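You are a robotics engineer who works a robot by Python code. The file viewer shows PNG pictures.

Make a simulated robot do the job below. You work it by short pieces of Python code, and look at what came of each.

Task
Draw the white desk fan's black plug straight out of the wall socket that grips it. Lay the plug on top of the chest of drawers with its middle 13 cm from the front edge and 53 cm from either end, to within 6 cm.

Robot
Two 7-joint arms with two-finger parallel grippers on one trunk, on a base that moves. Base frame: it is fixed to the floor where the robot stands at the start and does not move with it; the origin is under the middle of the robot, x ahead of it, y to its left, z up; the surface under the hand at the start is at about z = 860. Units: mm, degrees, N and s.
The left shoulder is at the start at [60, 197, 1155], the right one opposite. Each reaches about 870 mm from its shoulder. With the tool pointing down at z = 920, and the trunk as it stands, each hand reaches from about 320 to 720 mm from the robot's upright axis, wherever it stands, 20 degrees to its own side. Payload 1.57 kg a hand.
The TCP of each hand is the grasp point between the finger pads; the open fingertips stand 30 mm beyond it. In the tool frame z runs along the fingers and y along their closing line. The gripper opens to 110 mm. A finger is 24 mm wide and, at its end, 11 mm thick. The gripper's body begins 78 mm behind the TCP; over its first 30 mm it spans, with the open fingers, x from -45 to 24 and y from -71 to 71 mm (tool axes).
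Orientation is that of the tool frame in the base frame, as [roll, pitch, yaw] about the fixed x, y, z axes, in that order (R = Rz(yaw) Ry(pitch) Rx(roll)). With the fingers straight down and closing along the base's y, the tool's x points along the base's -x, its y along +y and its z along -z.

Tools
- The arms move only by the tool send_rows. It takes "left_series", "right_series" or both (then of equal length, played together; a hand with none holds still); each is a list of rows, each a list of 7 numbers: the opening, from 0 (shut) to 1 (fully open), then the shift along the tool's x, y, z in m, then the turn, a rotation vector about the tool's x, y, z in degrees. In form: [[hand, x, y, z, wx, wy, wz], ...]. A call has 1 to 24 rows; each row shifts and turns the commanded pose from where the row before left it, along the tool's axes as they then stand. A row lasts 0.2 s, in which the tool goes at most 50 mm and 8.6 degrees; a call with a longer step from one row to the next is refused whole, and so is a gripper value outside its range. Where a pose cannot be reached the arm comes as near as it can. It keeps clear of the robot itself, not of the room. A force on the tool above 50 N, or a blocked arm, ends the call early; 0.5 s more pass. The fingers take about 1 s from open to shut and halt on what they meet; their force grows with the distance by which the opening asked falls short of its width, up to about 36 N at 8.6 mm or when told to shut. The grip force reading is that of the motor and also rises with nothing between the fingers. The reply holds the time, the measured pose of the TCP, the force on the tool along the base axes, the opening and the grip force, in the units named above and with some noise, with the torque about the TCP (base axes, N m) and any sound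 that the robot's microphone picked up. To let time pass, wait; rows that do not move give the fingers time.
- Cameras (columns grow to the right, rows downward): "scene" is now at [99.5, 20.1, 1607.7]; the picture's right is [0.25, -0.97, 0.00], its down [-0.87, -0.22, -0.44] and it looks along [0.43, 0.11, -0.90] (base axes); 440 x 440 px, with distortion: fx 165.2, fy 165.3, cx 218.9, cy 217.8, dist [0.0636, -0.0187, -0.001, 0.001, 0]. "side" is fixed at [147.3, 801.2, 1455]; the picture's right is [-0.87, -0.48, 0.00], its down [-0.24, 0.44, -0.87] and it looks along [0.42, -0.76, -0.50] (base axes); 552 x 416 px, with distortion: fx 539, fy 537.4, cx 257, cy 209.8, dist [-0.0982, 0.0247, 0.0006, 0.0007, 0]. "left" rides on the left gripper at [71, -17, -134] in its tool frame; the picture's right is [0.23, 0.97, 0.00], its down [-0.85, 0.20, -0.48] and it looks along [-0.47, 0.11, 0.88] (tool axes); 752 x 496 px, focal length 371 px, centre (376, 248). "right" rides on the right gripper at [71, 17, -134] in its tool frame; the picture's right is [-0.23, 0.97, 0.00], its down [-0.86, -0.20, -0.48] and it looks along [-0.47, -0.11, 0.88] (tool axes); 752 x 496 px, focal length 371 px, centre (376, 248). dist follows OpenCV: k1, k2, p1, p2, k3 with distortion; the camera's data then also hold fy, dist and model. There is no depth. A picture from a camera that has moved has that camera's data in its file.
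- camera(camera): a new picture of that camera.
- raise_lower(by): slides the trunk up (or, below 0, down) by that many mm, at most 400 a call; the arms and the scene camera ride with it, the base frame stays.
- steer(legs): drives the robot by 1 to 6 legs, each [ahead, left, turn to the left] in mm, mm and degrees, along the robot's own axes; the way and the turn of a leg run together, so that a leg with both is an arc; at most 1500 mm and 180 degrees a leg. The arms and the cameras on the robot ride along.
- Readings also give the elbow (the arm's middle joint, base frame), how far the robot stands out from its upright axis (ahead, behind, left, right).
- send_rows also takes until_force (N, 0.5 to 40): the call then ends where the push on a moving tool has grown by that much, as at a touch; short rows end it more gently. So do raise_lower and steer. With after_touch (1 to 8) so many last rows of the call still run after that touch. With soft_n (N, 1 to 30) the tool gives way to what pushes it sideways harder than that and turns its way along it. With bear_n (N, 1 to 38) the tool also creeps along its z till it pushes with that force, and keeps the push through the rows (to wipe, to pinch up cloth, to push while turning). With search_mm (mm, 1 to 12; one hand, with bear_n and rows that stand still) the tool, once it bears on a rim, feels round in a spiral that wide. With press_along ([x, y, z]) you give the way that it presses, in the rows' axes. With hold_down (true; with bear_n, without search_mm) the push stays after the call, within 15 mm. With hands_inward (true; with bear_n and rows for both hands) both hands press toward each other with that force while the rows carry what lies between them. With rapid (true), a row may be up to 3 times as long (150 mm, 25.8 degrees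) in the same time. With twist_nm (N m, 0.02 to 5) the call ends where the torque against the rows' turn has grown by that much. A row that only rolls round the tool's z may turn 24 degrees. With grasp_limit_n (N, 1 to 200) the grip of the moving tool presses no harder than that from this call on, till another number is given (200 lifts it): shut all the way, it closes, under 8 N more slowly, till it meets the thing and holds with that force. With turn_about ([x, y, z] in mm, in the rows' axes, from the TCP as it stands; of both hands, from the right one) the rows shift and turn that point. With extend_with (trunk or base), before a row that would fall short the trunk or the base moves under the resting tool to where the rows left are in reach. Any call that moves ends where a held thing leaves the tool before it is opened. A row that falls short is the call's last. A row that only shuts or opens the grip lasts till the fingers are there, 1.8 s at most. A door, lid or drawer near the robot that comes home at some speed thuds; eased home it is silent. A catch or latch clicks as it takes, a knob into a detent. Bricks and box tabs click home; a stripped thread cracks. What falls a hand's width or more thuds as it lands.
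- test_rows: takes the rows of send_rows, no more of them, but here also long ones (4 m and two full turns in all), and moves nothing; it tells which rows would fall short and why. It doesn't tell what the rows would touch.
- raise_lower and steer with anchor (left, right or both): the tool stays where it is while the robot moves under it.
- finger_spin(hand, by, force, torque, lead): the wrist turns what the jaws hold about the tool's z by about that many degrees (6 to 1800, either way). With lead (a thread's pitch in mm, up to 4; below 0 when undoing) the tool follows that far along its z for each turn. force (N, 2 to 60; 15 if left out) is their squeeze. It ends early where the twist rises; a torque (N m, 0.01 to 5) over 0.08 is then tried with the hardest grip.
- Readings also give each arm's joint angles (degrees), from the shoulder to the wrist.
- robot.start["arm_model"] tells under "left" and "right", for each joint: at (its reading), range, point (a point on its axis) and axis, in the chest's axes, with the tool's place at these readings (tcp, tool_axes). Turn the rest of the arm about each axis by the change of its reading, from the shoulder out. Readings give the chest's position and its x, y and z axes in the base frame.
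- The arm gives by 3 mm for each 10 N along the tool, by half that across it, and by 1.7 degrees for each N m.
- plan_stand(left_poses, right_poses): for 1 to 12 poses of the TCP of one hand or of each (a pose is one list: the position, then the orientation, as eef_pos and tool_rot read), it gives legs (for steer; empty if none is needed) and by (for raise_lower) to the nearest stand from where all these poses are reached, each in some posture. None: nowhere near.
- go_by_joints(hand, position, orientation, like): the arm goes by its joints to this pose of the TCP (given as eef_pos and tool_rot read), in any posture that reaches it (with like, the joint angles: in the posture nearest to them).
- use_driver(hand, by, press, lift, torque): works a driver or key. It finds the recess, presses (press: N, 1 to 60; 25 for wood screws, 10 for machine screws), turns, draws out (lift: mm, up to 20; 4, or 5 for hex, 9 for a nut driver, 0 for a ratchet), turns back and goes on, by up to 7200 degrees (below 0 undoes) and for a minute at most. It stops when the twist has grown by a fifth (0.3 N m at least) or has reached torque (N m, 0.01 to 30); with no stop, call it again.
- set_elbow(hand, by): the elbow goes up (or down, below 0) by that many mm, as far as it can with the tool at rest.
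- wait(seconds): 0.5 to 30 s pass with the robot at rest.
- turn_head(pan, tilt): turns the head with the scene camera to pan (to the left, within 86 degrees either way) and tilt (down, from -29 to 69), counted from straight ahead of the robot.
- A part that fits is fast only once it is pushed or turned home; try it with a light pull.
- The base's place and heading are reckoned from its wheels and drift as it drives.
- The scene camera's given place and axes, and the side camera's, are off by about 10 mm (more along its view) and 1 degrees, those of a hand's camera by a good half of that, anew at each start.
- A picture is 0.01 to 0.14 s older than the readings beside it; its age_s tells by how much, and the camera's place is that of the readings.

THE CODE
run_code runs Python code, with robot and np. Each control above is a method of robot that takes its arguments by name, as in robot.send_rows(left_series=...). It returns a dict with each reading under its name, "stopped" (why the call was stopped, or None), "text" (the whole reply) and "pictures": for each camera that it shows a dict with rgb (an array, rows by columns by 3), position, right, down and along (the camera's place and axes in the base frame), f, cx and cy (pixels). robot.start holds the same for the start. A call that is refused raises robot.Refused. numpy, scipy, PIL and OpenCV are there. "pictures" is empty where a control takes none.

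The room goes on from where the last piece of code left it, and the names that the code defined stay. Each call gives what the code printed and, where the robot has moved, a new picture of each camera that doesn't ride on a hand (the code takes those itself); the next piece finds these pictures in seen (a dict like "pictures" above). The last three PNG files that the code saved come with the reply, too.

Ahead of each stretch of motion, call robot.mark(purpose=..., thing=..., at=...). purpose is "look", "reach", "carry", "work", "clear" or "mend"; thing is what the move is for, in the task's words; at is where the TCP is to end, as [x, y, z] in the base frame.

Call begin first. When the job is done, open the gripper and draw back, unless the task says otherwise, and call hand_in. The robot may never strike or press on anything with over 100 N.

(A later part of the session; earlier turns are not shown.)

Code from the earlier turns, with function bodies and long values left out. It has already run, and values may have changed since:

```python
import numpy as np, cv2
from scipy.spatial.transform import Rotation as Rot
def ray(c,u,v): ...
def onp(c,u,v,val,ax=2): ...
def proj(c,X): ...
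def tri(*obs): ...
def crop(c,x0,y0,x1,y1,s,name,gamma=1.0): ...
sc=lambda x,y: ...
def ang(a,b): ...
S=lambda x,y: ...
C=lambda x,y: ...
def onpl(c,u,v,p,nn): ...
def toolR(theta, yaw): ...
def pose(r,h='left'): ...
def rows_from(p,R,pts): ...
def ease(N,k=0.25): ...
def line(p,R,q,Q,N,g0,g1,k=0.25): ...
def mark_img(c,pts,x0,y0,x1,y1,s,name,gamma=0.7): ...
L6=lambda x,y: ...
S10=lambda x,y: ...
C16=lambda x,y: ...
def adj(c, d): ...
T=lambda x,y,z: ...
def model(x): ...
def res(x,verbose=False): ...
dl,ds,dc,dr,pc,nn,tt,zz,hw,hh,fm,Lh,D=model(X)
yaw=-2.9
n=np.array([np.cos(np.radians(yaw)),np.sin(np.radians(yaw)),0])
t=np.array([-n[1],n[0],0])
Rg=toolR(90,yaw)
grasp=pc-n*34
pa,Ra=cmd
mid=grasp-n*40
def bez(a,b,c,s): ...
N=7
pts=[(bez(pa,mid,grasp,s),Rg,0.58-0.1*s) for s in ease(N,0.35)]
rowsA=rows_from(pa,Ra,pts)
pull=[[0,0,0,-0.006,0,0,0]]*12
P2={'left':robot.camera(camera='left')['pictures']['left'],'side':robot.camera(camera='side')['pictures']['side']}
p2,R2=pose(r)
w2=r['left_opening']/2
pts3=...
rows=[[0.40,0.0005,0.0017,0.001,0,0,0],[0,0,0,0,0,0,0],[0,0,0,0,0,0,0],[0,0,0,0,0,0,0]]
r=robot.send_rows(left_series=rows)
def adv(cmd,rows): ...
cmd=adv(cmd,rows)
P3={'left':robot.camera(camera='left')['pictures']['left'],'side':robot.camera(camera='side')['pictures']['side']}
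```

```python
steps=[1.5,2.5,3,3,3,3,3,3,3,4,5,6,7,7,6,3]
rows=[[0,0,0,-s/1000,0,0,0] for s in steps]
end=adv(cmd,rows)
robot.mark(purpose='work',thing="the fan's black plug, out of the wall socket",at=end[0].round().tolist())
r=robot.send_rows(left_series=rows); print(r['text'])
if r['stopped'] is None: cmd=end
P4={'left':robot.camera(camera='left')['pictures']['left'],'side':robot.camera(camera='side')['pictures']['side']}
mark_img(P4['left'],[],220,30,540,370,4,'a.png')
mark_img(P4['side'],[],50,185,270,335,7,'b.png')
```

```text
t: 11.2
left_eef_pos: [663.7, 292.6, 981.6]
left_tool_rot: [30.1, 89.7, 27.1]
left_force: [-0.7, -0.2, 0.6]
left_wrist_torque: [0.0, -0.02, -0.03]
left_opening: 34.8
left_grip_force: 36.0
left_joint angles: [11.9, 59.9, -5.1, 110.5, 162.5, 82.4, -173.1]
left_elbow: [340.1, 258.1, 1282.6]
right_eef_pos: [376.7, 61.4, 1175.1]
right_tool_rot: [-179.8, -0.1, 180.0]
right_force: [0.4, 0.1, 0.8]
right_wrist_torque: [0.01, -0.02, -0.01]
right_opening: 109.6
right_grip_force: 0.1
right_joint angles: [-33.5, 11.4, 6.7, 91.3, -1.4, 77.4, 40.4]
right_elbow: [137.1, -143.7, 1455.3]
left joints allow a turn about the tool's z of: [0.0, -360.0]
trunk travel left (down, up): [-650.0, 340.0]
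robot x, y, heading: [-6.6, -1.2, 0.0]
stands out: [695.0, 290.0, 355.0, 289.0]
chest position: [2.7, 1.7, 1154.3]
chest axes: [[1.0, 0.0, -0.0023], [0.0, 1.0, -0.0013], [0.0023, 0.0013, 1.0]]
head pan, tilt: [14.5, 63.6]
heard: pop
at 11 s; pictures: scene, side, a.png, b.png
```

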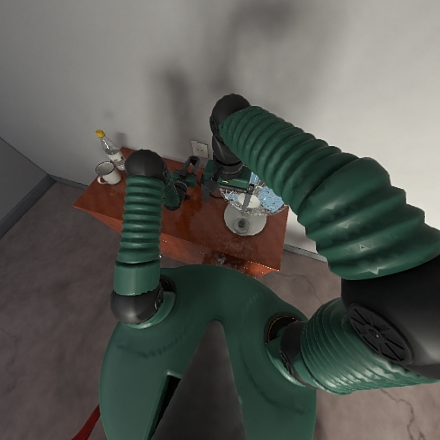

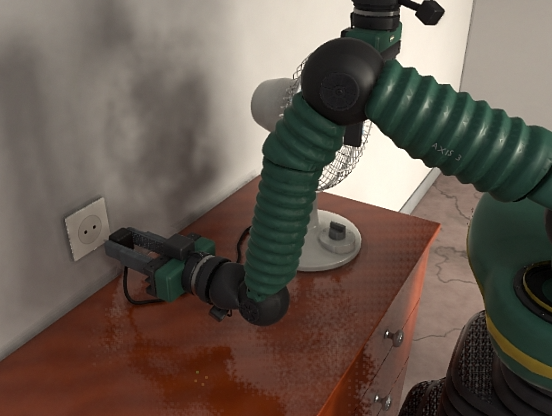

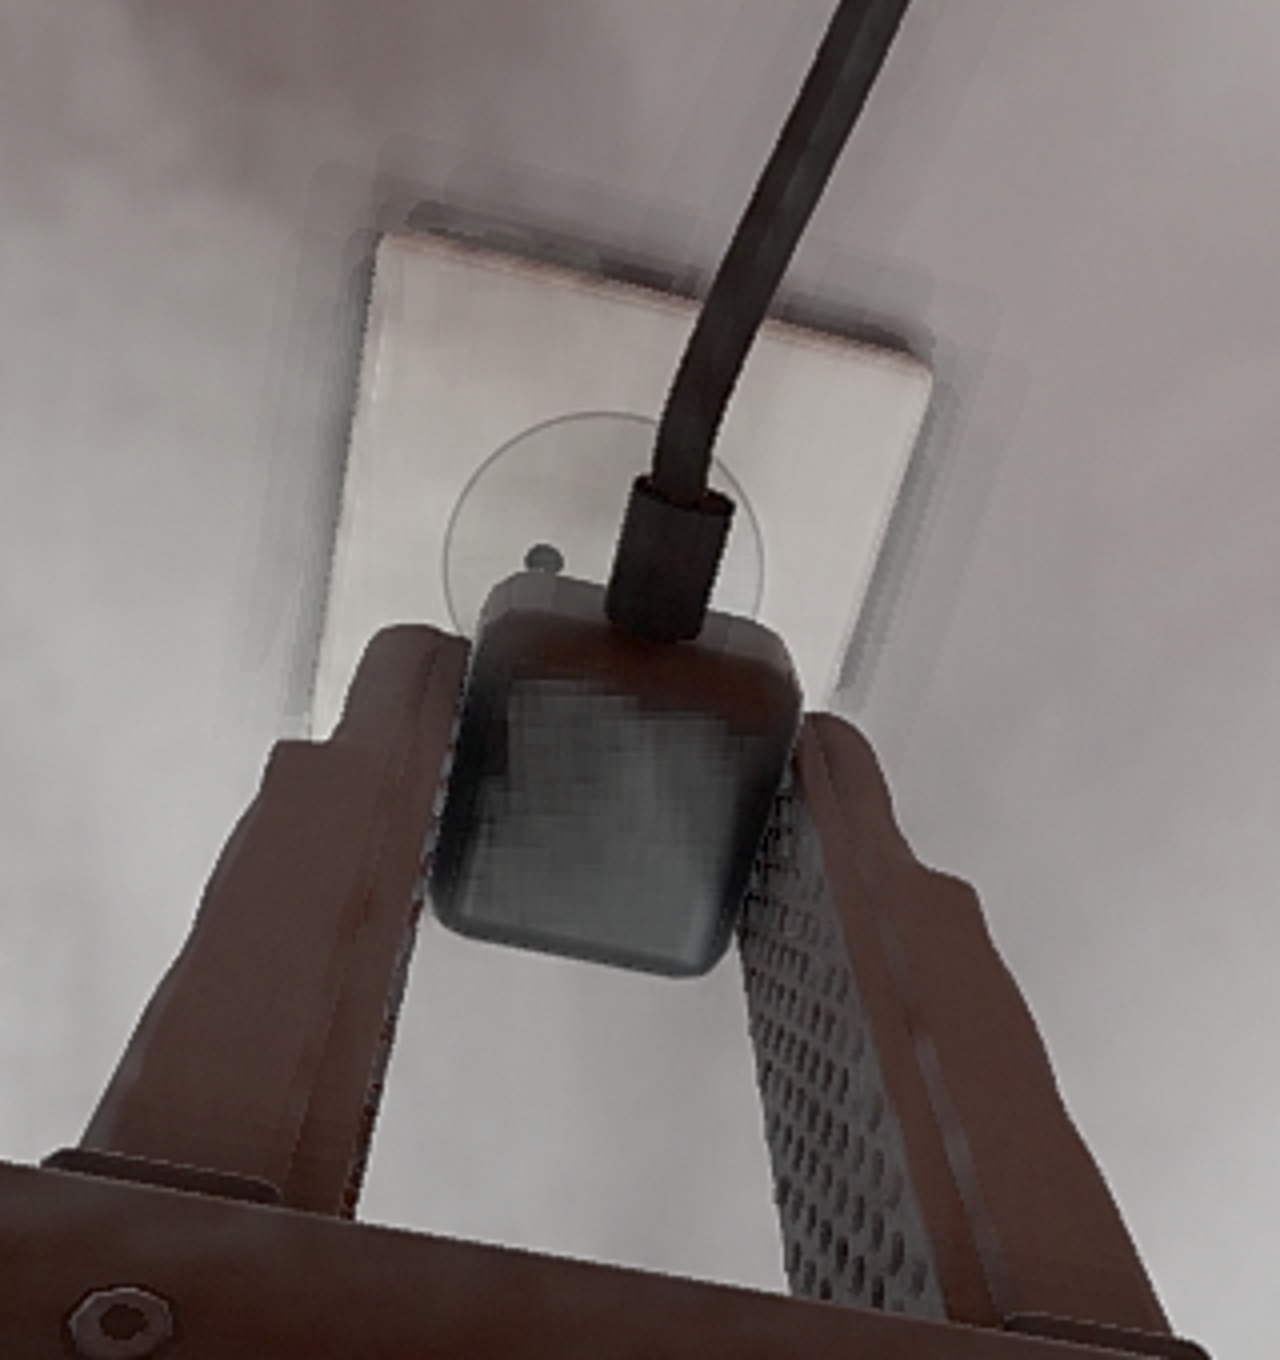

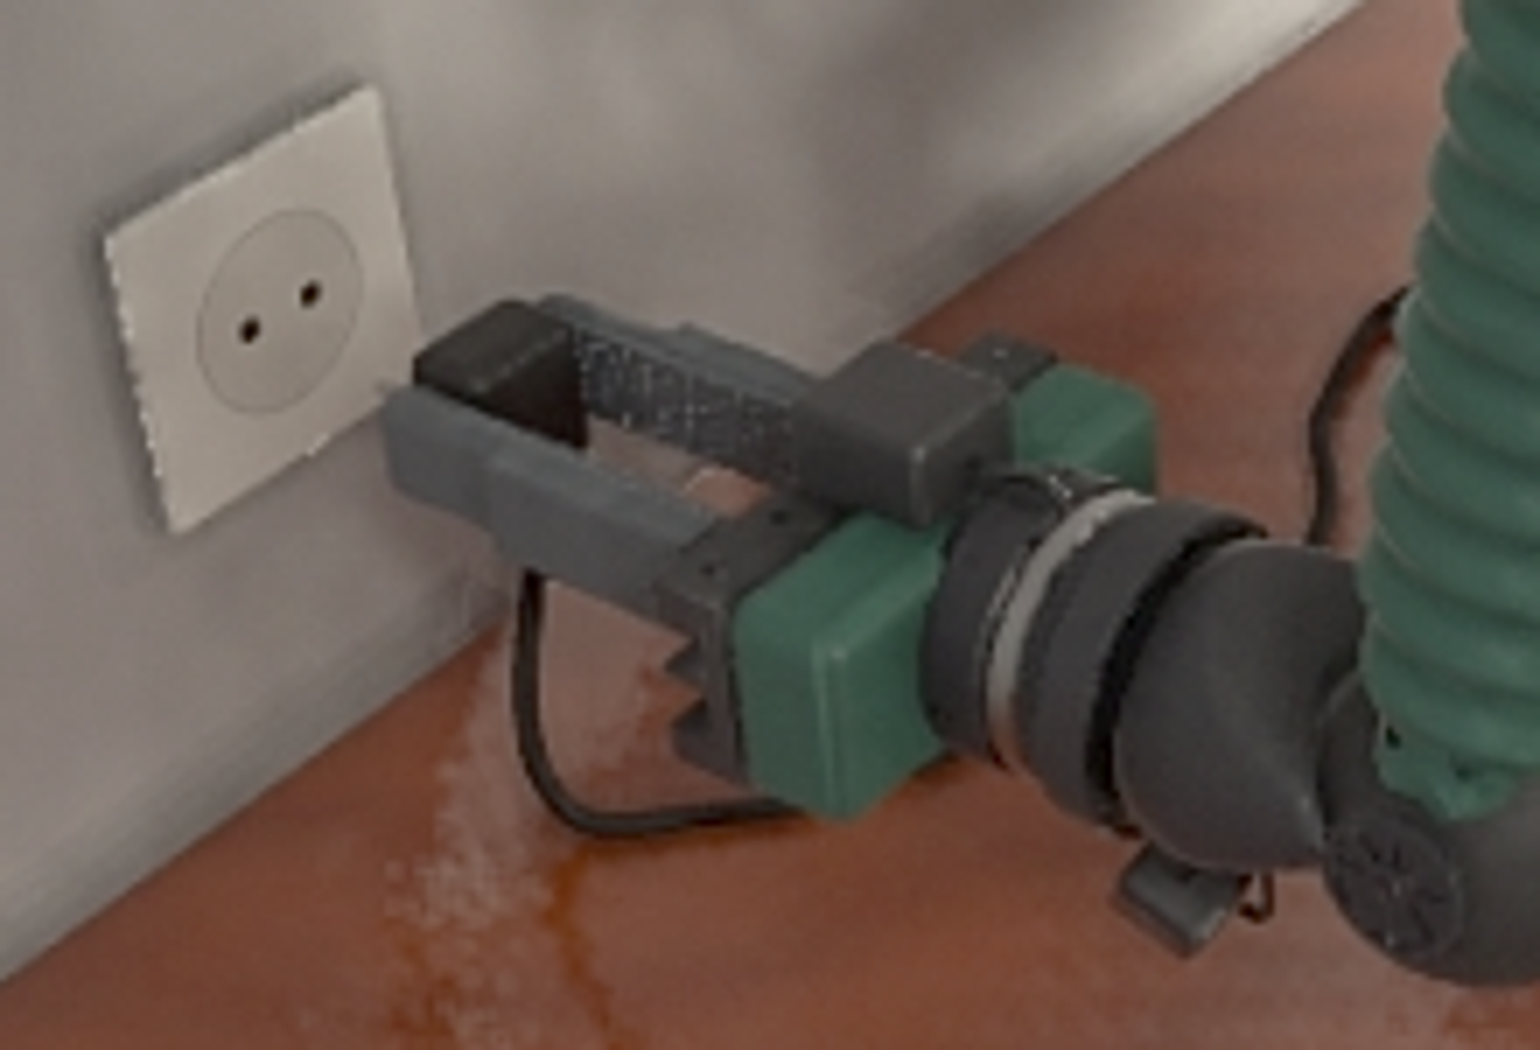

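```python
target=fm+nn*130; print('target',target)
ztop=858.
def layR(phi,head,dip=0):
    h=np.radians(head);ph=np.radians(phi)
    z=np.array([np.sin(ph)*np.cos(h),np.sin(ph)*np.sin(h),-np.cos(ph)])
    x=np.array([np.sin(h),-np.cos(h),0]);y=np.cross(z,x)
    return Rot.from_matrix(np.stack([x,y,z],1))*Rot.from_euler('y',-dip,degrees=True)
Rp=layR(36,-18,4); print(Rp.as_matrix().round(2))
off=np.array([0,0,22.])
hd=np.array([np.cos(np.radians(-18)),np.sin(np.radians(-18)),0])
cp=target+hd*14; cp[2]=ztop+31+16
pa,Ra=cmd; c0=pa+Ra.apply(off)
cm=np.array([cp[0]+40,cp[1]+5,c0[2]-5])
rv=(Rp*Ra.inv()).as_rotvec(); print(np.degrees(np.linalg.norm(rv)))
N=19;pts=[]
for s in ease(N,0.25):
    Q=Rot.from_rotvec(rv*s)*Ra; c=bez(c0,cm,cp,s); pts.append((c-Q.apply(off),Q,0))
    q=pts[-1][0]
    print(round(s,2),c.round(),'wrist',(q+Q.apply([0,0,-243])).round(),'cam',(q+Q.apply([71,-17,-134])).round(),'body z',min((q+Q.apply([a,b,-78]))[2] for a in(-45,24) for b in(-71,71)).round())
rowsC=rows_from(pa,Ra,pts)
print(robot.test_rows(left_series=rowsC)['text'])
down=rows_from(pts[-1][0],Rp,[(pts[-1][0]-[0,0,25],Rp,0)])
print(robot.test_rows(left_series=rowsC+down)['text'])
```

```text
target [439.98946318 300.65005579 856.5471919 ]
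[[-0.27 -0.77  0.58]
 [-0.96  0.25 -0.11]
 [-0.06 -0.59 -0.81]]
94.25908352150883
0.01 [683. 292. 980.] wrist [419. 304. 982.] cam [526. 281. 911.] body z 956.0
0.03 [675. 292. 980.] wrist [410. 301. 987.] cam [517. 278. 914.] body z 956.0
0.07 [661. 293. 980.] wrist [397. 297. 995.] cam [501. 272. 919.] body z 956.0
0.12 [643. 294. 978.] wrist [ 379.  291. 1006.] cam [481. 265. 927.] body z 955.0
0.18 [620. 295. 976.] wrist [ 359.  285. 1021.] cam [457. 256. 938.] body z 954.0
0.25 [598. 296. 974.] wrist [ 341.  280. 1036.] cam [434. 247. 950.] body z 953.0
0.32 [577. 296. 970.] wrist [ 325.  277. 1050.] cam [414. 240. 961.] body z 953.0
0.39 [558. 297. 966.] wrist [ 312.  275. 1064.] cam [397. 234. 973.] body z 952.0
0.46 [540. 297. 962.] wrist [ 302.  275. 1076.] cam [383. 230. 984.] body z 952.0
0.54 [524. 298. 956.] wrist [ 294.  277. 1088.] cam [372. 226. 995.] body z 951.0
0.61 [509. 298. 950.] wrist [ 289.  280. 1098.] cam [ 363.  225. 1005.] body z 951.0
0.68 [495. 298. 944.] wrist [ 287.  285. 1106.] cam [ 356.  224. 1014.] body z 950.0
0.75 [484. 298. 937.] wrist [ 286.  292. 1113.] cam [ 352.  225. 1021.] body z 949.0
0.82 [473. 298. 929.] wrist [ 287.  300. 1118.] cam [ 351.  228. 1028.] body z 948.0
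0.88 [465. 297. 921.] wrist [ 291.  308. 1120.] cam [ 351.  232. 1032.] body z 947.0
0.93 [459. 297. 914.] wrist [ 294.  316. 1120.] cam [ 353.  236. 1035.] body z 945.0
0.97 [456. 297. 909.] wrist [ 297.  322. 1120.] cam [ 355.  239. 1036.] body z 944.0
0.99 [454. 296. 906.] wrist [ 299.  326. 1119.] cam [ 356.  241. 1037.] body z 943.0
1.0 [453. 296. 905.] wrist [ 300.  327. 1119.] cam [ 357.  242. 1037.] body z 943.0
left hand would fall short: row 7, 9 (row 7: joint 5, 7 at its end (1 is at the shoulder); short by 21.0 mm and 7.0 degrees; another posture of the arm reaches the last pose; with extend_with the robot looks for a place from which the rows are in reach)
left hand would fall short: row 7, 9 (row 7: joint 5, 7 at its end (1 is at the shoulder); short by 21.0 mm and 7.0 degrees; another posture of the arm reaches the last pose; with extend_with the robot looks for a place from which the rows are in reach)
at 11 s; pictures: scene, side
```

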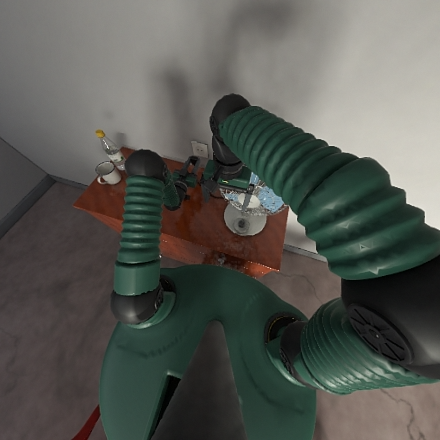

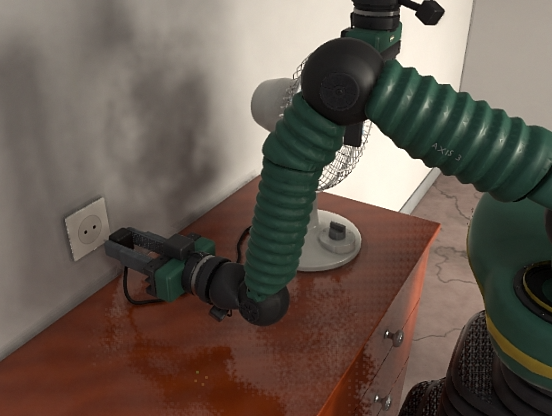

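```python
def Rthr(th,head,roll): return toolR(th,head)*Rot.from_euler('z',roll,degrees=True)
def decomp(R):
    z=R.apply([0,0,1]);th=np.degrees(np.arccos(-z[2]));h=np.degrees(np.arctan2(z[1],z[0]))
    return np.array([th,h,np.degrees((toolR(th,h).inv()*R).as_rotvec()[2])])
def make(headf,ph,pr,pp,N=22,phi=36):
    Rp=layR(phi,headf,4);a=decomp(Ra);b=decomp(Rp)
    pts=[]
    for s in ease(N,0.2):
        Q=Rthr(a[0]+(b[0]-a[0])*s,a[1]+(b[1]-a[1])*(1-(1-s)**ph),a[2]+(b[2]-a[2])*s**pr)
        u=s**pp
        c=bez(c0,cm,cp,u);pts.append((c-Q.apply(off),Q,0))
    return pts,Rp
opts={}
for key in [(-18,1,1,1),(-18,2,1,1),(-25,2,1,1),(-25,2,1,1.3),(-25,2,1.3,1.3),(-32,2,1,1.2)]:
    pts,Rp_=make(*key);rows=rows_from(pa,Ra,pts);opts[key]=(pts,Rp_,rows)
    dn=rows_from(pts[-1][0],Rp_,[(pts[-1][0]-[0,0,25],Rp_,0)])
    print(key,decomp(Rp_).round(),'maxturn',np.linalg.norm(np.array(rows)[:,4:],axis=1).max().round(1),robot.test_rows(left_series=rows+dn)['text'])
```

```text
(-18, 1, 1, 1) [ 36. -11. -85.] maxturn 5.7 every row is in reach
(-18, 2, 1, 1) [ 36. -11. -85.] maxturn 5.7 every row is in reach
(-25, 2, 1, 1) [ 36. -18. -85.] maxturn 5.7 every row is in reach
(-25, 2, 1, 1.3) [ 36. -18. -85.] maxturn 5.7 every row is in reach
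(-25, 2, 1.3, 1.3) [ 36. -18. -85.] maxturn 6.6 every row is in reach
(-32, 2, 1, 1.2) [ 36. -25. -85.] maxturn 5.9 every row is in reach
at 11 s; pictures: scene, side
```

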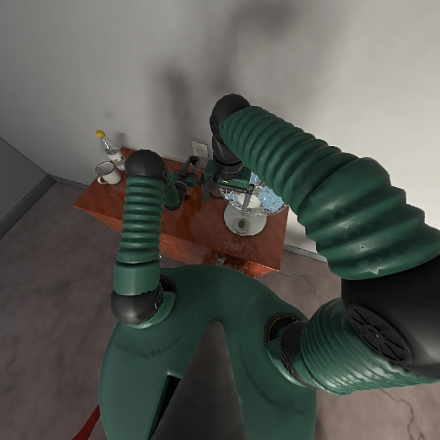

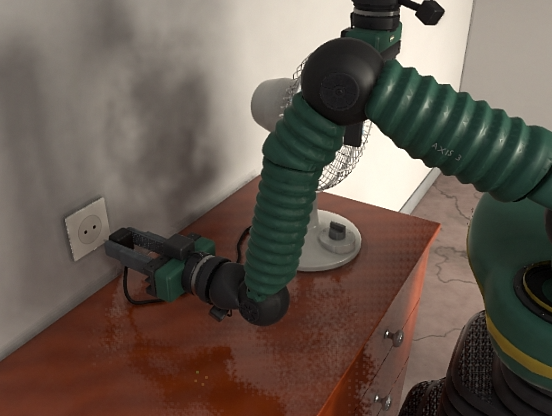

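```python
pts,Rp,rows=opts[(-25,2,1,1)]
robot.mark(purpose='carry',thing="the fan's black plug, onto the chest of drawers",at=(pts[-1][0]-[0,0,16]).round().tolist())
r=robot.send_rows(left_series=rows); print(r['text'])
if r['stopped'] is None: cmd=adv(cmd,rows)
p5,R5=pose(r); print('plug centre',p5+R5.apply(off),'pin',p5+R5.apply([0,11.5,52]),'finger',p5+R5.apply([8,27,29]))
P5={'left':robot.camera(camera='left')['pictures']['left'],'side':robot.camera(camera='side')['pictures']['side']}
pp=np.array([target,p5+R5.apply([0,9.5,52]),p5+R5.apply([0,-9.5,52])])
mark_img(adj(P5['left'],dl),pp,0,0,752,496,2,'a.png')
mark_img(adj(P5['side'],ds),pp,150,200,420,416,6,'b.png')
```

```text
t: 16.0
left_eef_pos: [438.8, 300.2, 924.4]
left_tool_rot: [-144.1, 3.3, -112.7]
left_force: [0.1, 0.8, -0.3]
left_wrist_torque: [0.06, -0.01, -0.02]
left_opening: 35.1
left_grip_force: 35.9
left_joint angles: [25.2, 27.5, -6.0, 139.0, 112.2, 31.1, -72.4]
left_elbow: [220.3, 274.9, 1415.7]
right_eef_pos: [376.7, 61.5, 1175.1]
right_tool_rot: [-179.8, -0.1, 180.0]
right_force: [0.1, -0.3, 0.1]
right_wrist_torque: [-0.02, 0.02, 0.01]
right_opening: 109.6
right_grip_force: 0.1
right_joint angles: [-33.5, 11.4, 6.7, 91.3, -1.4, 77.4, 40.3]
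right_elbow: [137.1, -143.7, 1455.3]
left joints allow a turn about the tool's z of: [110.0, -310.0]
trunk travel left (down, up): [-650.0, 340.0]
robot x, y, heading: [-6.6, -1.2, 0.0]
stands out: [482.0, 290.0, 400.0, 288.0]
chest position: [2.1, 2.0, 1154.3]
chest axes: [[1.0, 0.0, -0.0018], [0.0, 1.0, -0.0015], [0.0018, 0.0015, 1.0]]
head pan, tilt: [14.5, 63.6]
plug centre [451.09679762 296.1681179  906.60863426] pin [459.42107127 294.62309848 875.61558047] finger [432.10203879 296.79813985 884.68143176]
at 16 s; pictures: scene, side, a.png, b.png
```

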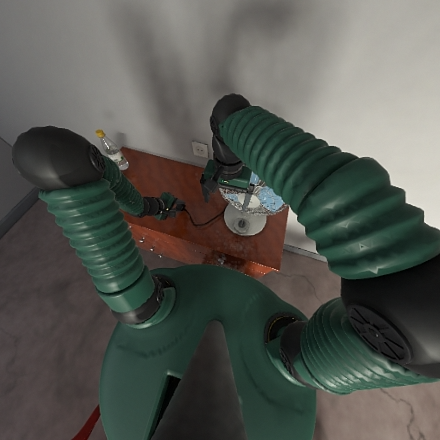

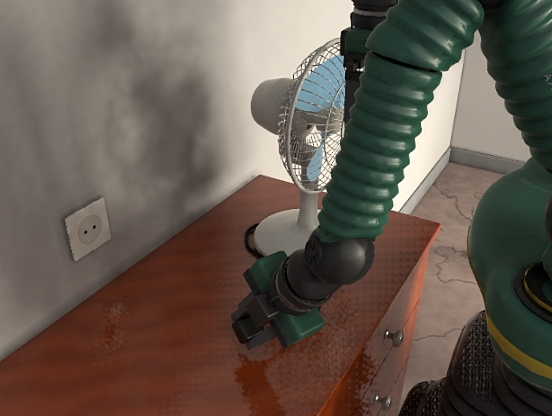

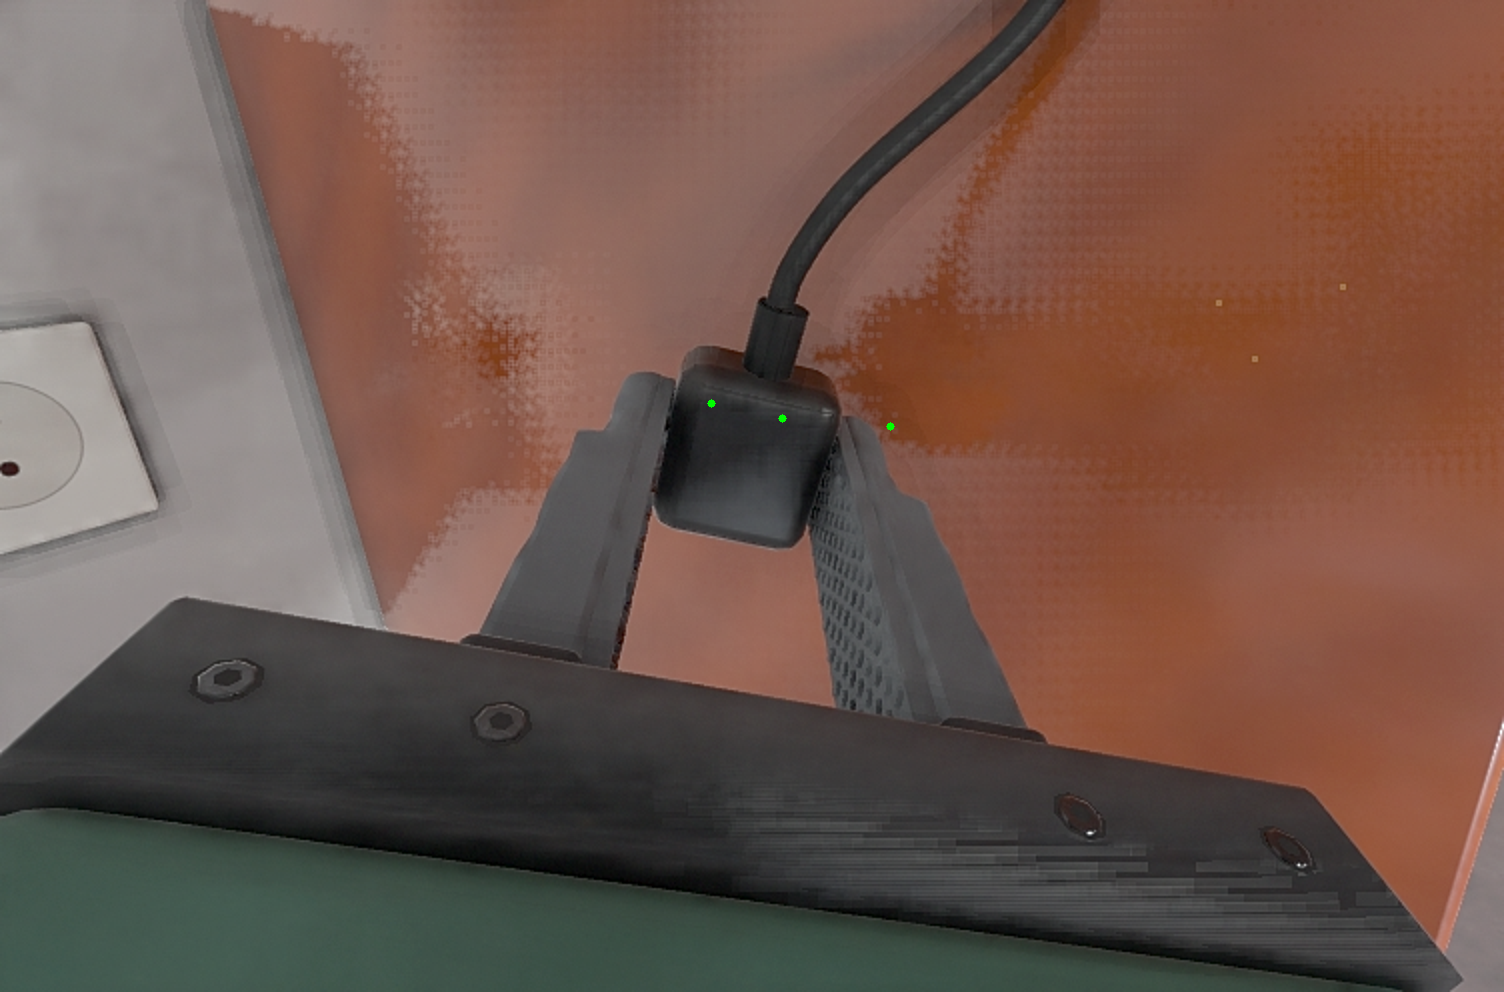

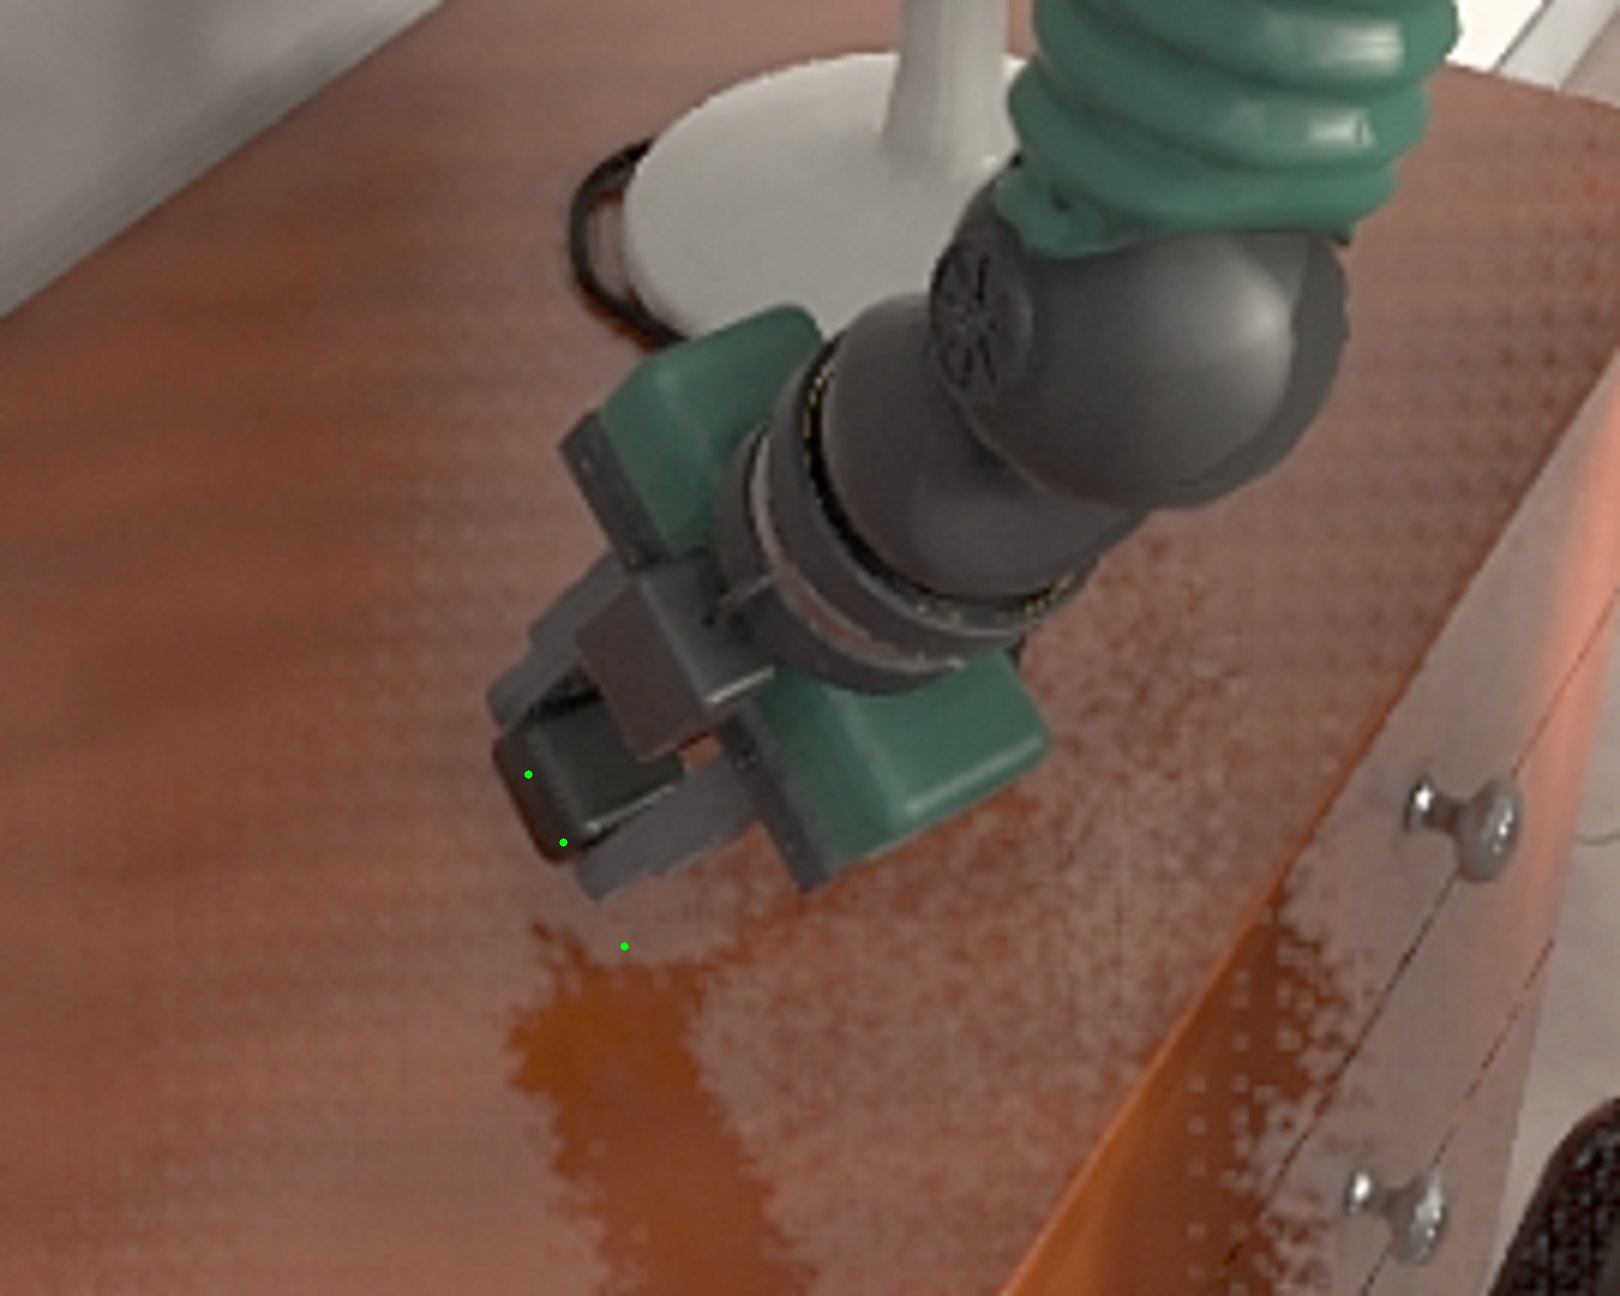

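```python
pa,Ra=cmd
steps=[4,4,3,2,2,2,2,2,2,2,2,2]
pts=[(pa-[0,0,z],Ra,0) for z in np.cumsum(steps)]
rows=rows_from(pa,Ra,pts)
robot.mark(purpose='carry',thing="the fan's black plug, onto the chest of drawers",at=(pa-[0,0,17]).round().tolist())
r=robot.send_rows(left_series=rows,until_force=2.5); print(r['text'])
p6,R6=pose(r); print('plug centre',p6+R6.apply(off),'pin',p6+R6.apply([0,11.5,52]),'finger',p6+R6.apply([8,27,29]))
P6={'left':robot.camera(camera='left')['pictures']['left'],'side':robot.camera(camera='side')['pictures']['side']}
mark_img(adj(P6['left'],dl),[target],200,50,600,350,3,'a.png')
mark_img(adj(P6['side'],ds),[target],200,280,340,390,9,'b.png')
```

```text
t: 18.1
left_eef_pos: [440.5, 299.5, 909.5]
left_tool_rot: [-143.9, 3.5, -112.7]
left_force: [-1.0, 0.6, 0.7]
left_wrist_torque: [0.05, 0.01, -0.03]
left_opening: 35.1
left_grip_force: 36.6
left_joint angles: [24.5, 31.0, -6.8, 138.4, 116.5, 33.1, -77.0]
left_elbow: [232.5, 279.8, 1402.8]
right_eef_pos: [376.6, 61.5, 1175.1]
right_tool_rot: [-179.8, -0.1, 180.0]
right_force: [0.0, 0.1, -0.9]
right_wrist_torque: [-0.01, 0.0, -0.05]
right_opening: 109.6
right_grip_force: 0.2
right_joint angles: [-33.5, 11.5, 6.7, 91.2, -1.4, 77.4, 40.3]
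right_elbow: [137.1, -143.7, 1455.3]
left joints allow a turn about the tool's z of: [110.0, -310.0]
trunk travel left (down, up): [-651.0, 339.0]
robot x, y, heading: [-6.6, -1.2, 0.0]
stands out: [483.0, 290.0, 400.0, 289.0]
chest position: [2.1, 1.2, 1154.2]
chest axes: [[1.0, 0.0, -0.0017], [0.0, 1.0, -0.0015], [0.0017, 0.0015, 1.0]]
head pan, tilt: [14.5, 63.6]
stopped in row 8 (left hand): the force on the tool changed by as much as was asked; the commanded pose now lies on the row's line, as far along as the tool got
plug centre [452.87701335 295.49888717 891.75737796] pin [461.3422723  294.01022628 860.79977341] finger [433.98260866 296.17403691 869.74498045]
at 18 s; pictures: scene, side, a.png, b.png
```

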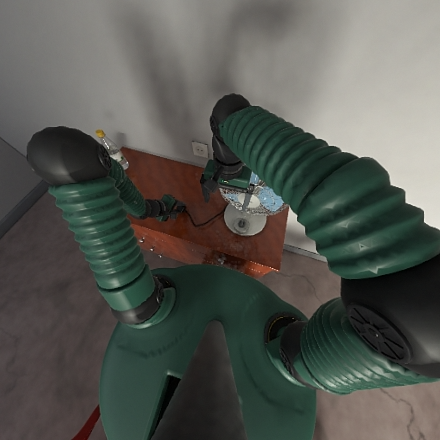

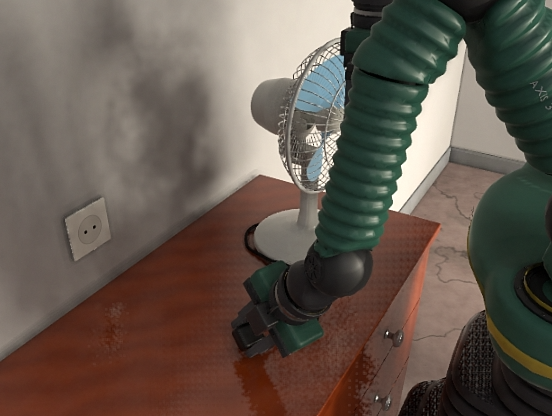

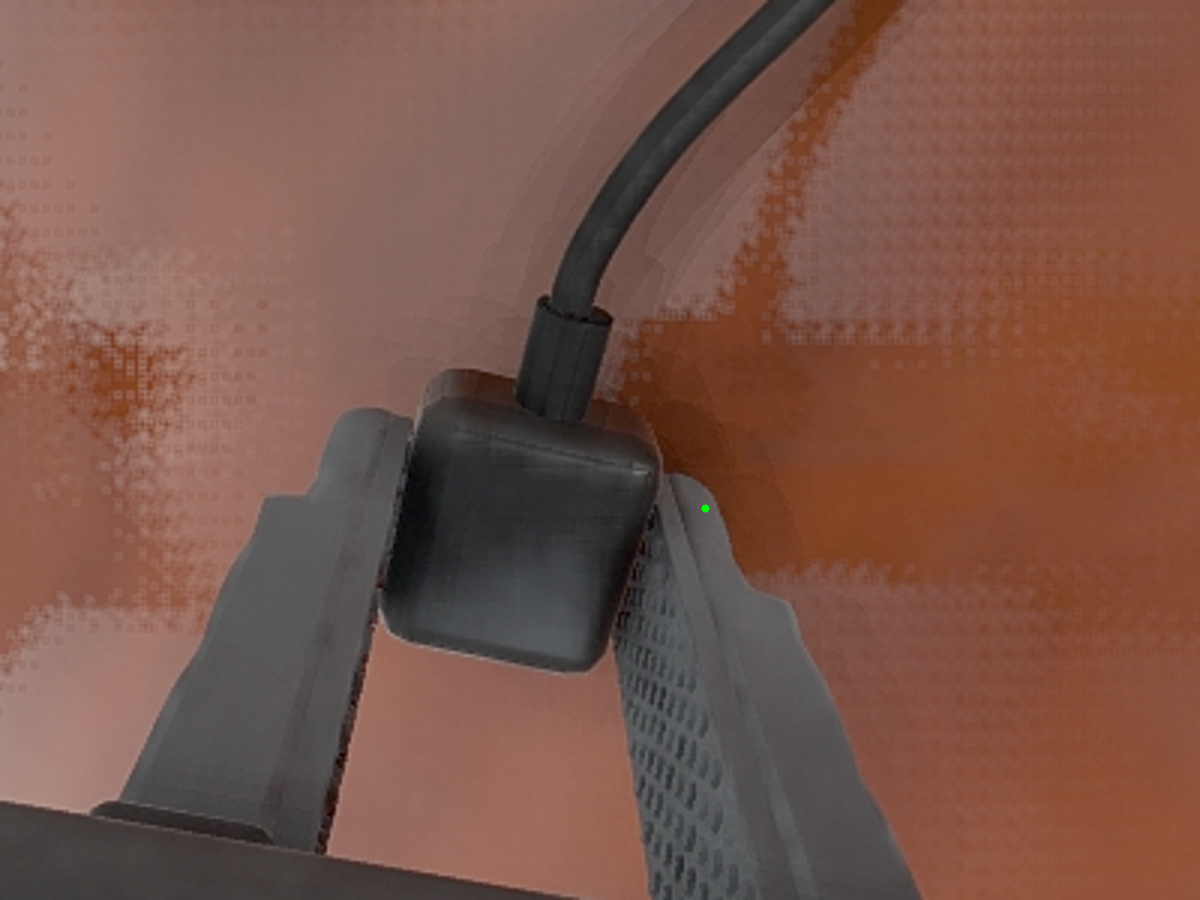

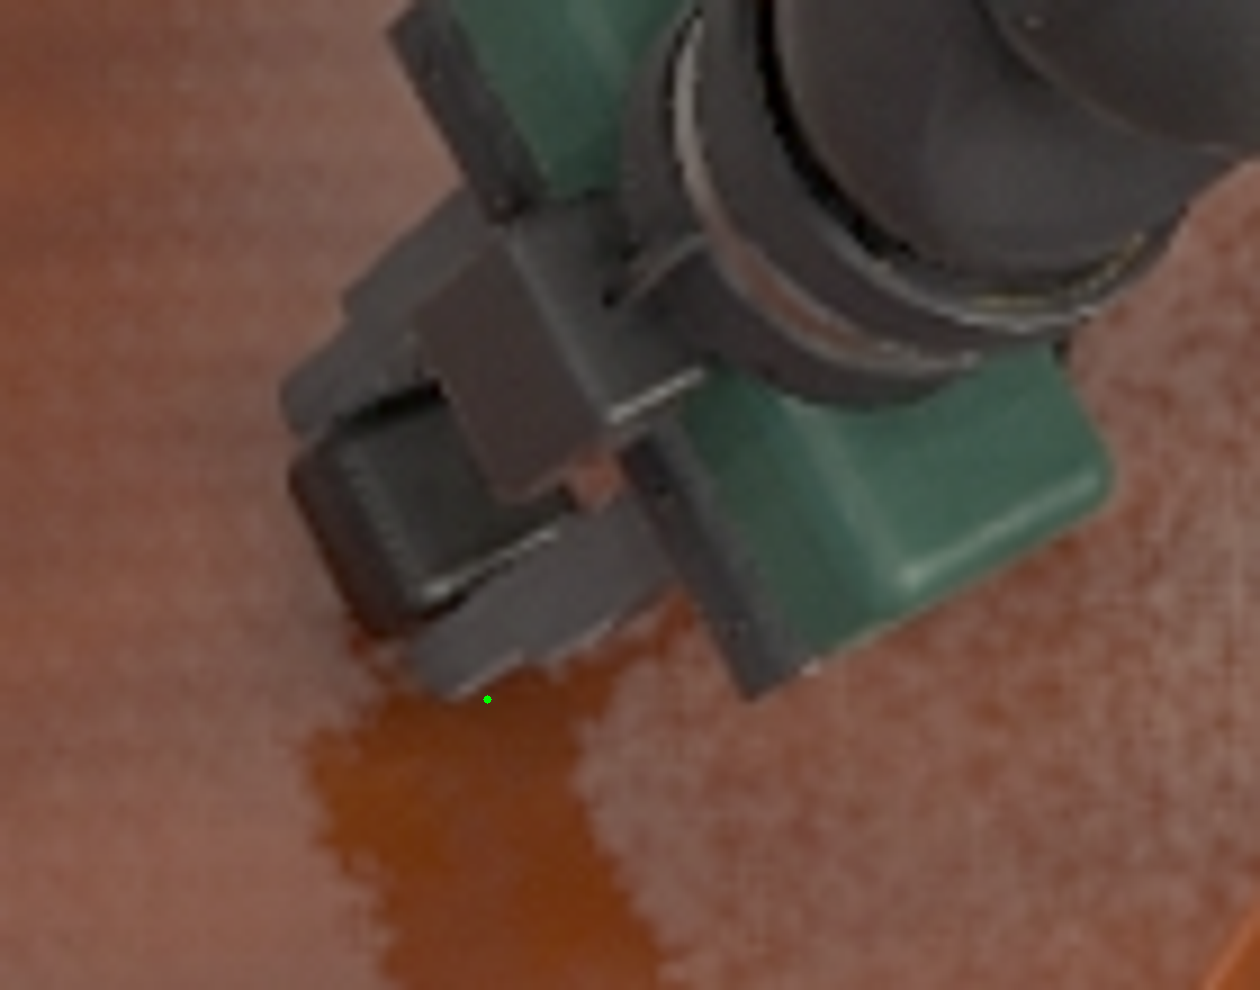

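```python
pa,Ra=p6,cmd[1]
zt=Ra.apply([0,0,1])
seq=[(0,0.335),(0,0.375),(0,0.415),(0.5,0.455),(2.5,0.50),(5,0.55),(7.5,0.60),(11,0.65),(16,0.69),(24,0.73)]
pts=[(pa-zt*d,Ra,g) for d,g in seq]
a=pts[-1][0];b=a-zt*30;e=np.array([405,312,1030.])
for s,g in zip([0.16,0.36,0.56,0.74,0.88,0.97,1.0],[0.78,0.83,0.88,0.94,1,1,1]): pts.append((bez(a,b,e,s),Ra,g))
rows=rows_from(pa,Ra,pts)
tt_=robot.test_rows(left_series=rows)['text'];print(tt_)
if 'every row' in tt_:
    robot.mark(purpose='clear',thing="the fan's black plug",at=e.tolist())
    r=robot.send_rows(left_series=rows); print(r['text'])
    P7={c:robot.camera(camera=c)['pictures'][c] for c in('left','side','right','scene')}
    tg=np.array([target[0],target[1],860])
    ring=[tg]+[tg+60*np.array([np.cos(a_),np.sin(a_),0]) for a_ in np.linspace(0,2*np.pi,24,endpoint=False)]
    mark_img(adj(P7['left'],dl),ring,0,0,752,496,2,'a.png')
    mark_img(adj(P7['side'],ds),ring,150,200,420,416,6,'b.png')
    mark_img(adj(P7['right'],dr),ring,0,0,752,496,2,'c.png',1.0)
```

```text
every row is in reach
t: 22.4
left_eef_pos: [404.8, 312.1, 1027.6]
left_tool_rot: [-144.0, 3.2, -112.7]
left_force: [0.0, 0.1, -0.2]
left_wrist_torque: [0.02, 0.0, -0.01]
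left_opening: 110.2
left_grip_force: 0.2
left_joint angles: [27.7, 4.4, -9.9, 141.8, 71.2, 31.8, -33.3]
left_elbow: [111.3, 231.8, 1462.8]
right_eef_pos: [376.7, 61.5, 1175.1]
right_tool_rot: [-179.8, -0.1, 180.0]
right_force: [0.5, 0.2, 0.9]
right_wrist_torque: [-0.01, 0.0, 0.01]
right_opening: 109.6
right_grip_force: 0.0
right_joint angles: [-33.5, 11.6, 6.7, 91.1, -1.4, 77.4, 40.3]
right_elbow: [138.7, -141.8, 1453.8]
left joints allow a turn about the tool's z of: [140.0, -200.0]
trunk travel left (down, up): [-651.0, 339.0]
robot x, y, heading: [-6.6, -1.2, 0.0]
stands out: [475.0, 290.0, 407.0, 289.0]
chest position: [1.9, 1.0, 1154.2]
chest axes: [[1.0, 0.0, -0.0015], [0.0, 1.0, -0.0013], [0.0015, 0.0013, 1.0]]
head pan, tilt: [14.5, 63.6]
at 22 s; pictures: scene, side, a.png, b.png, c.png
```

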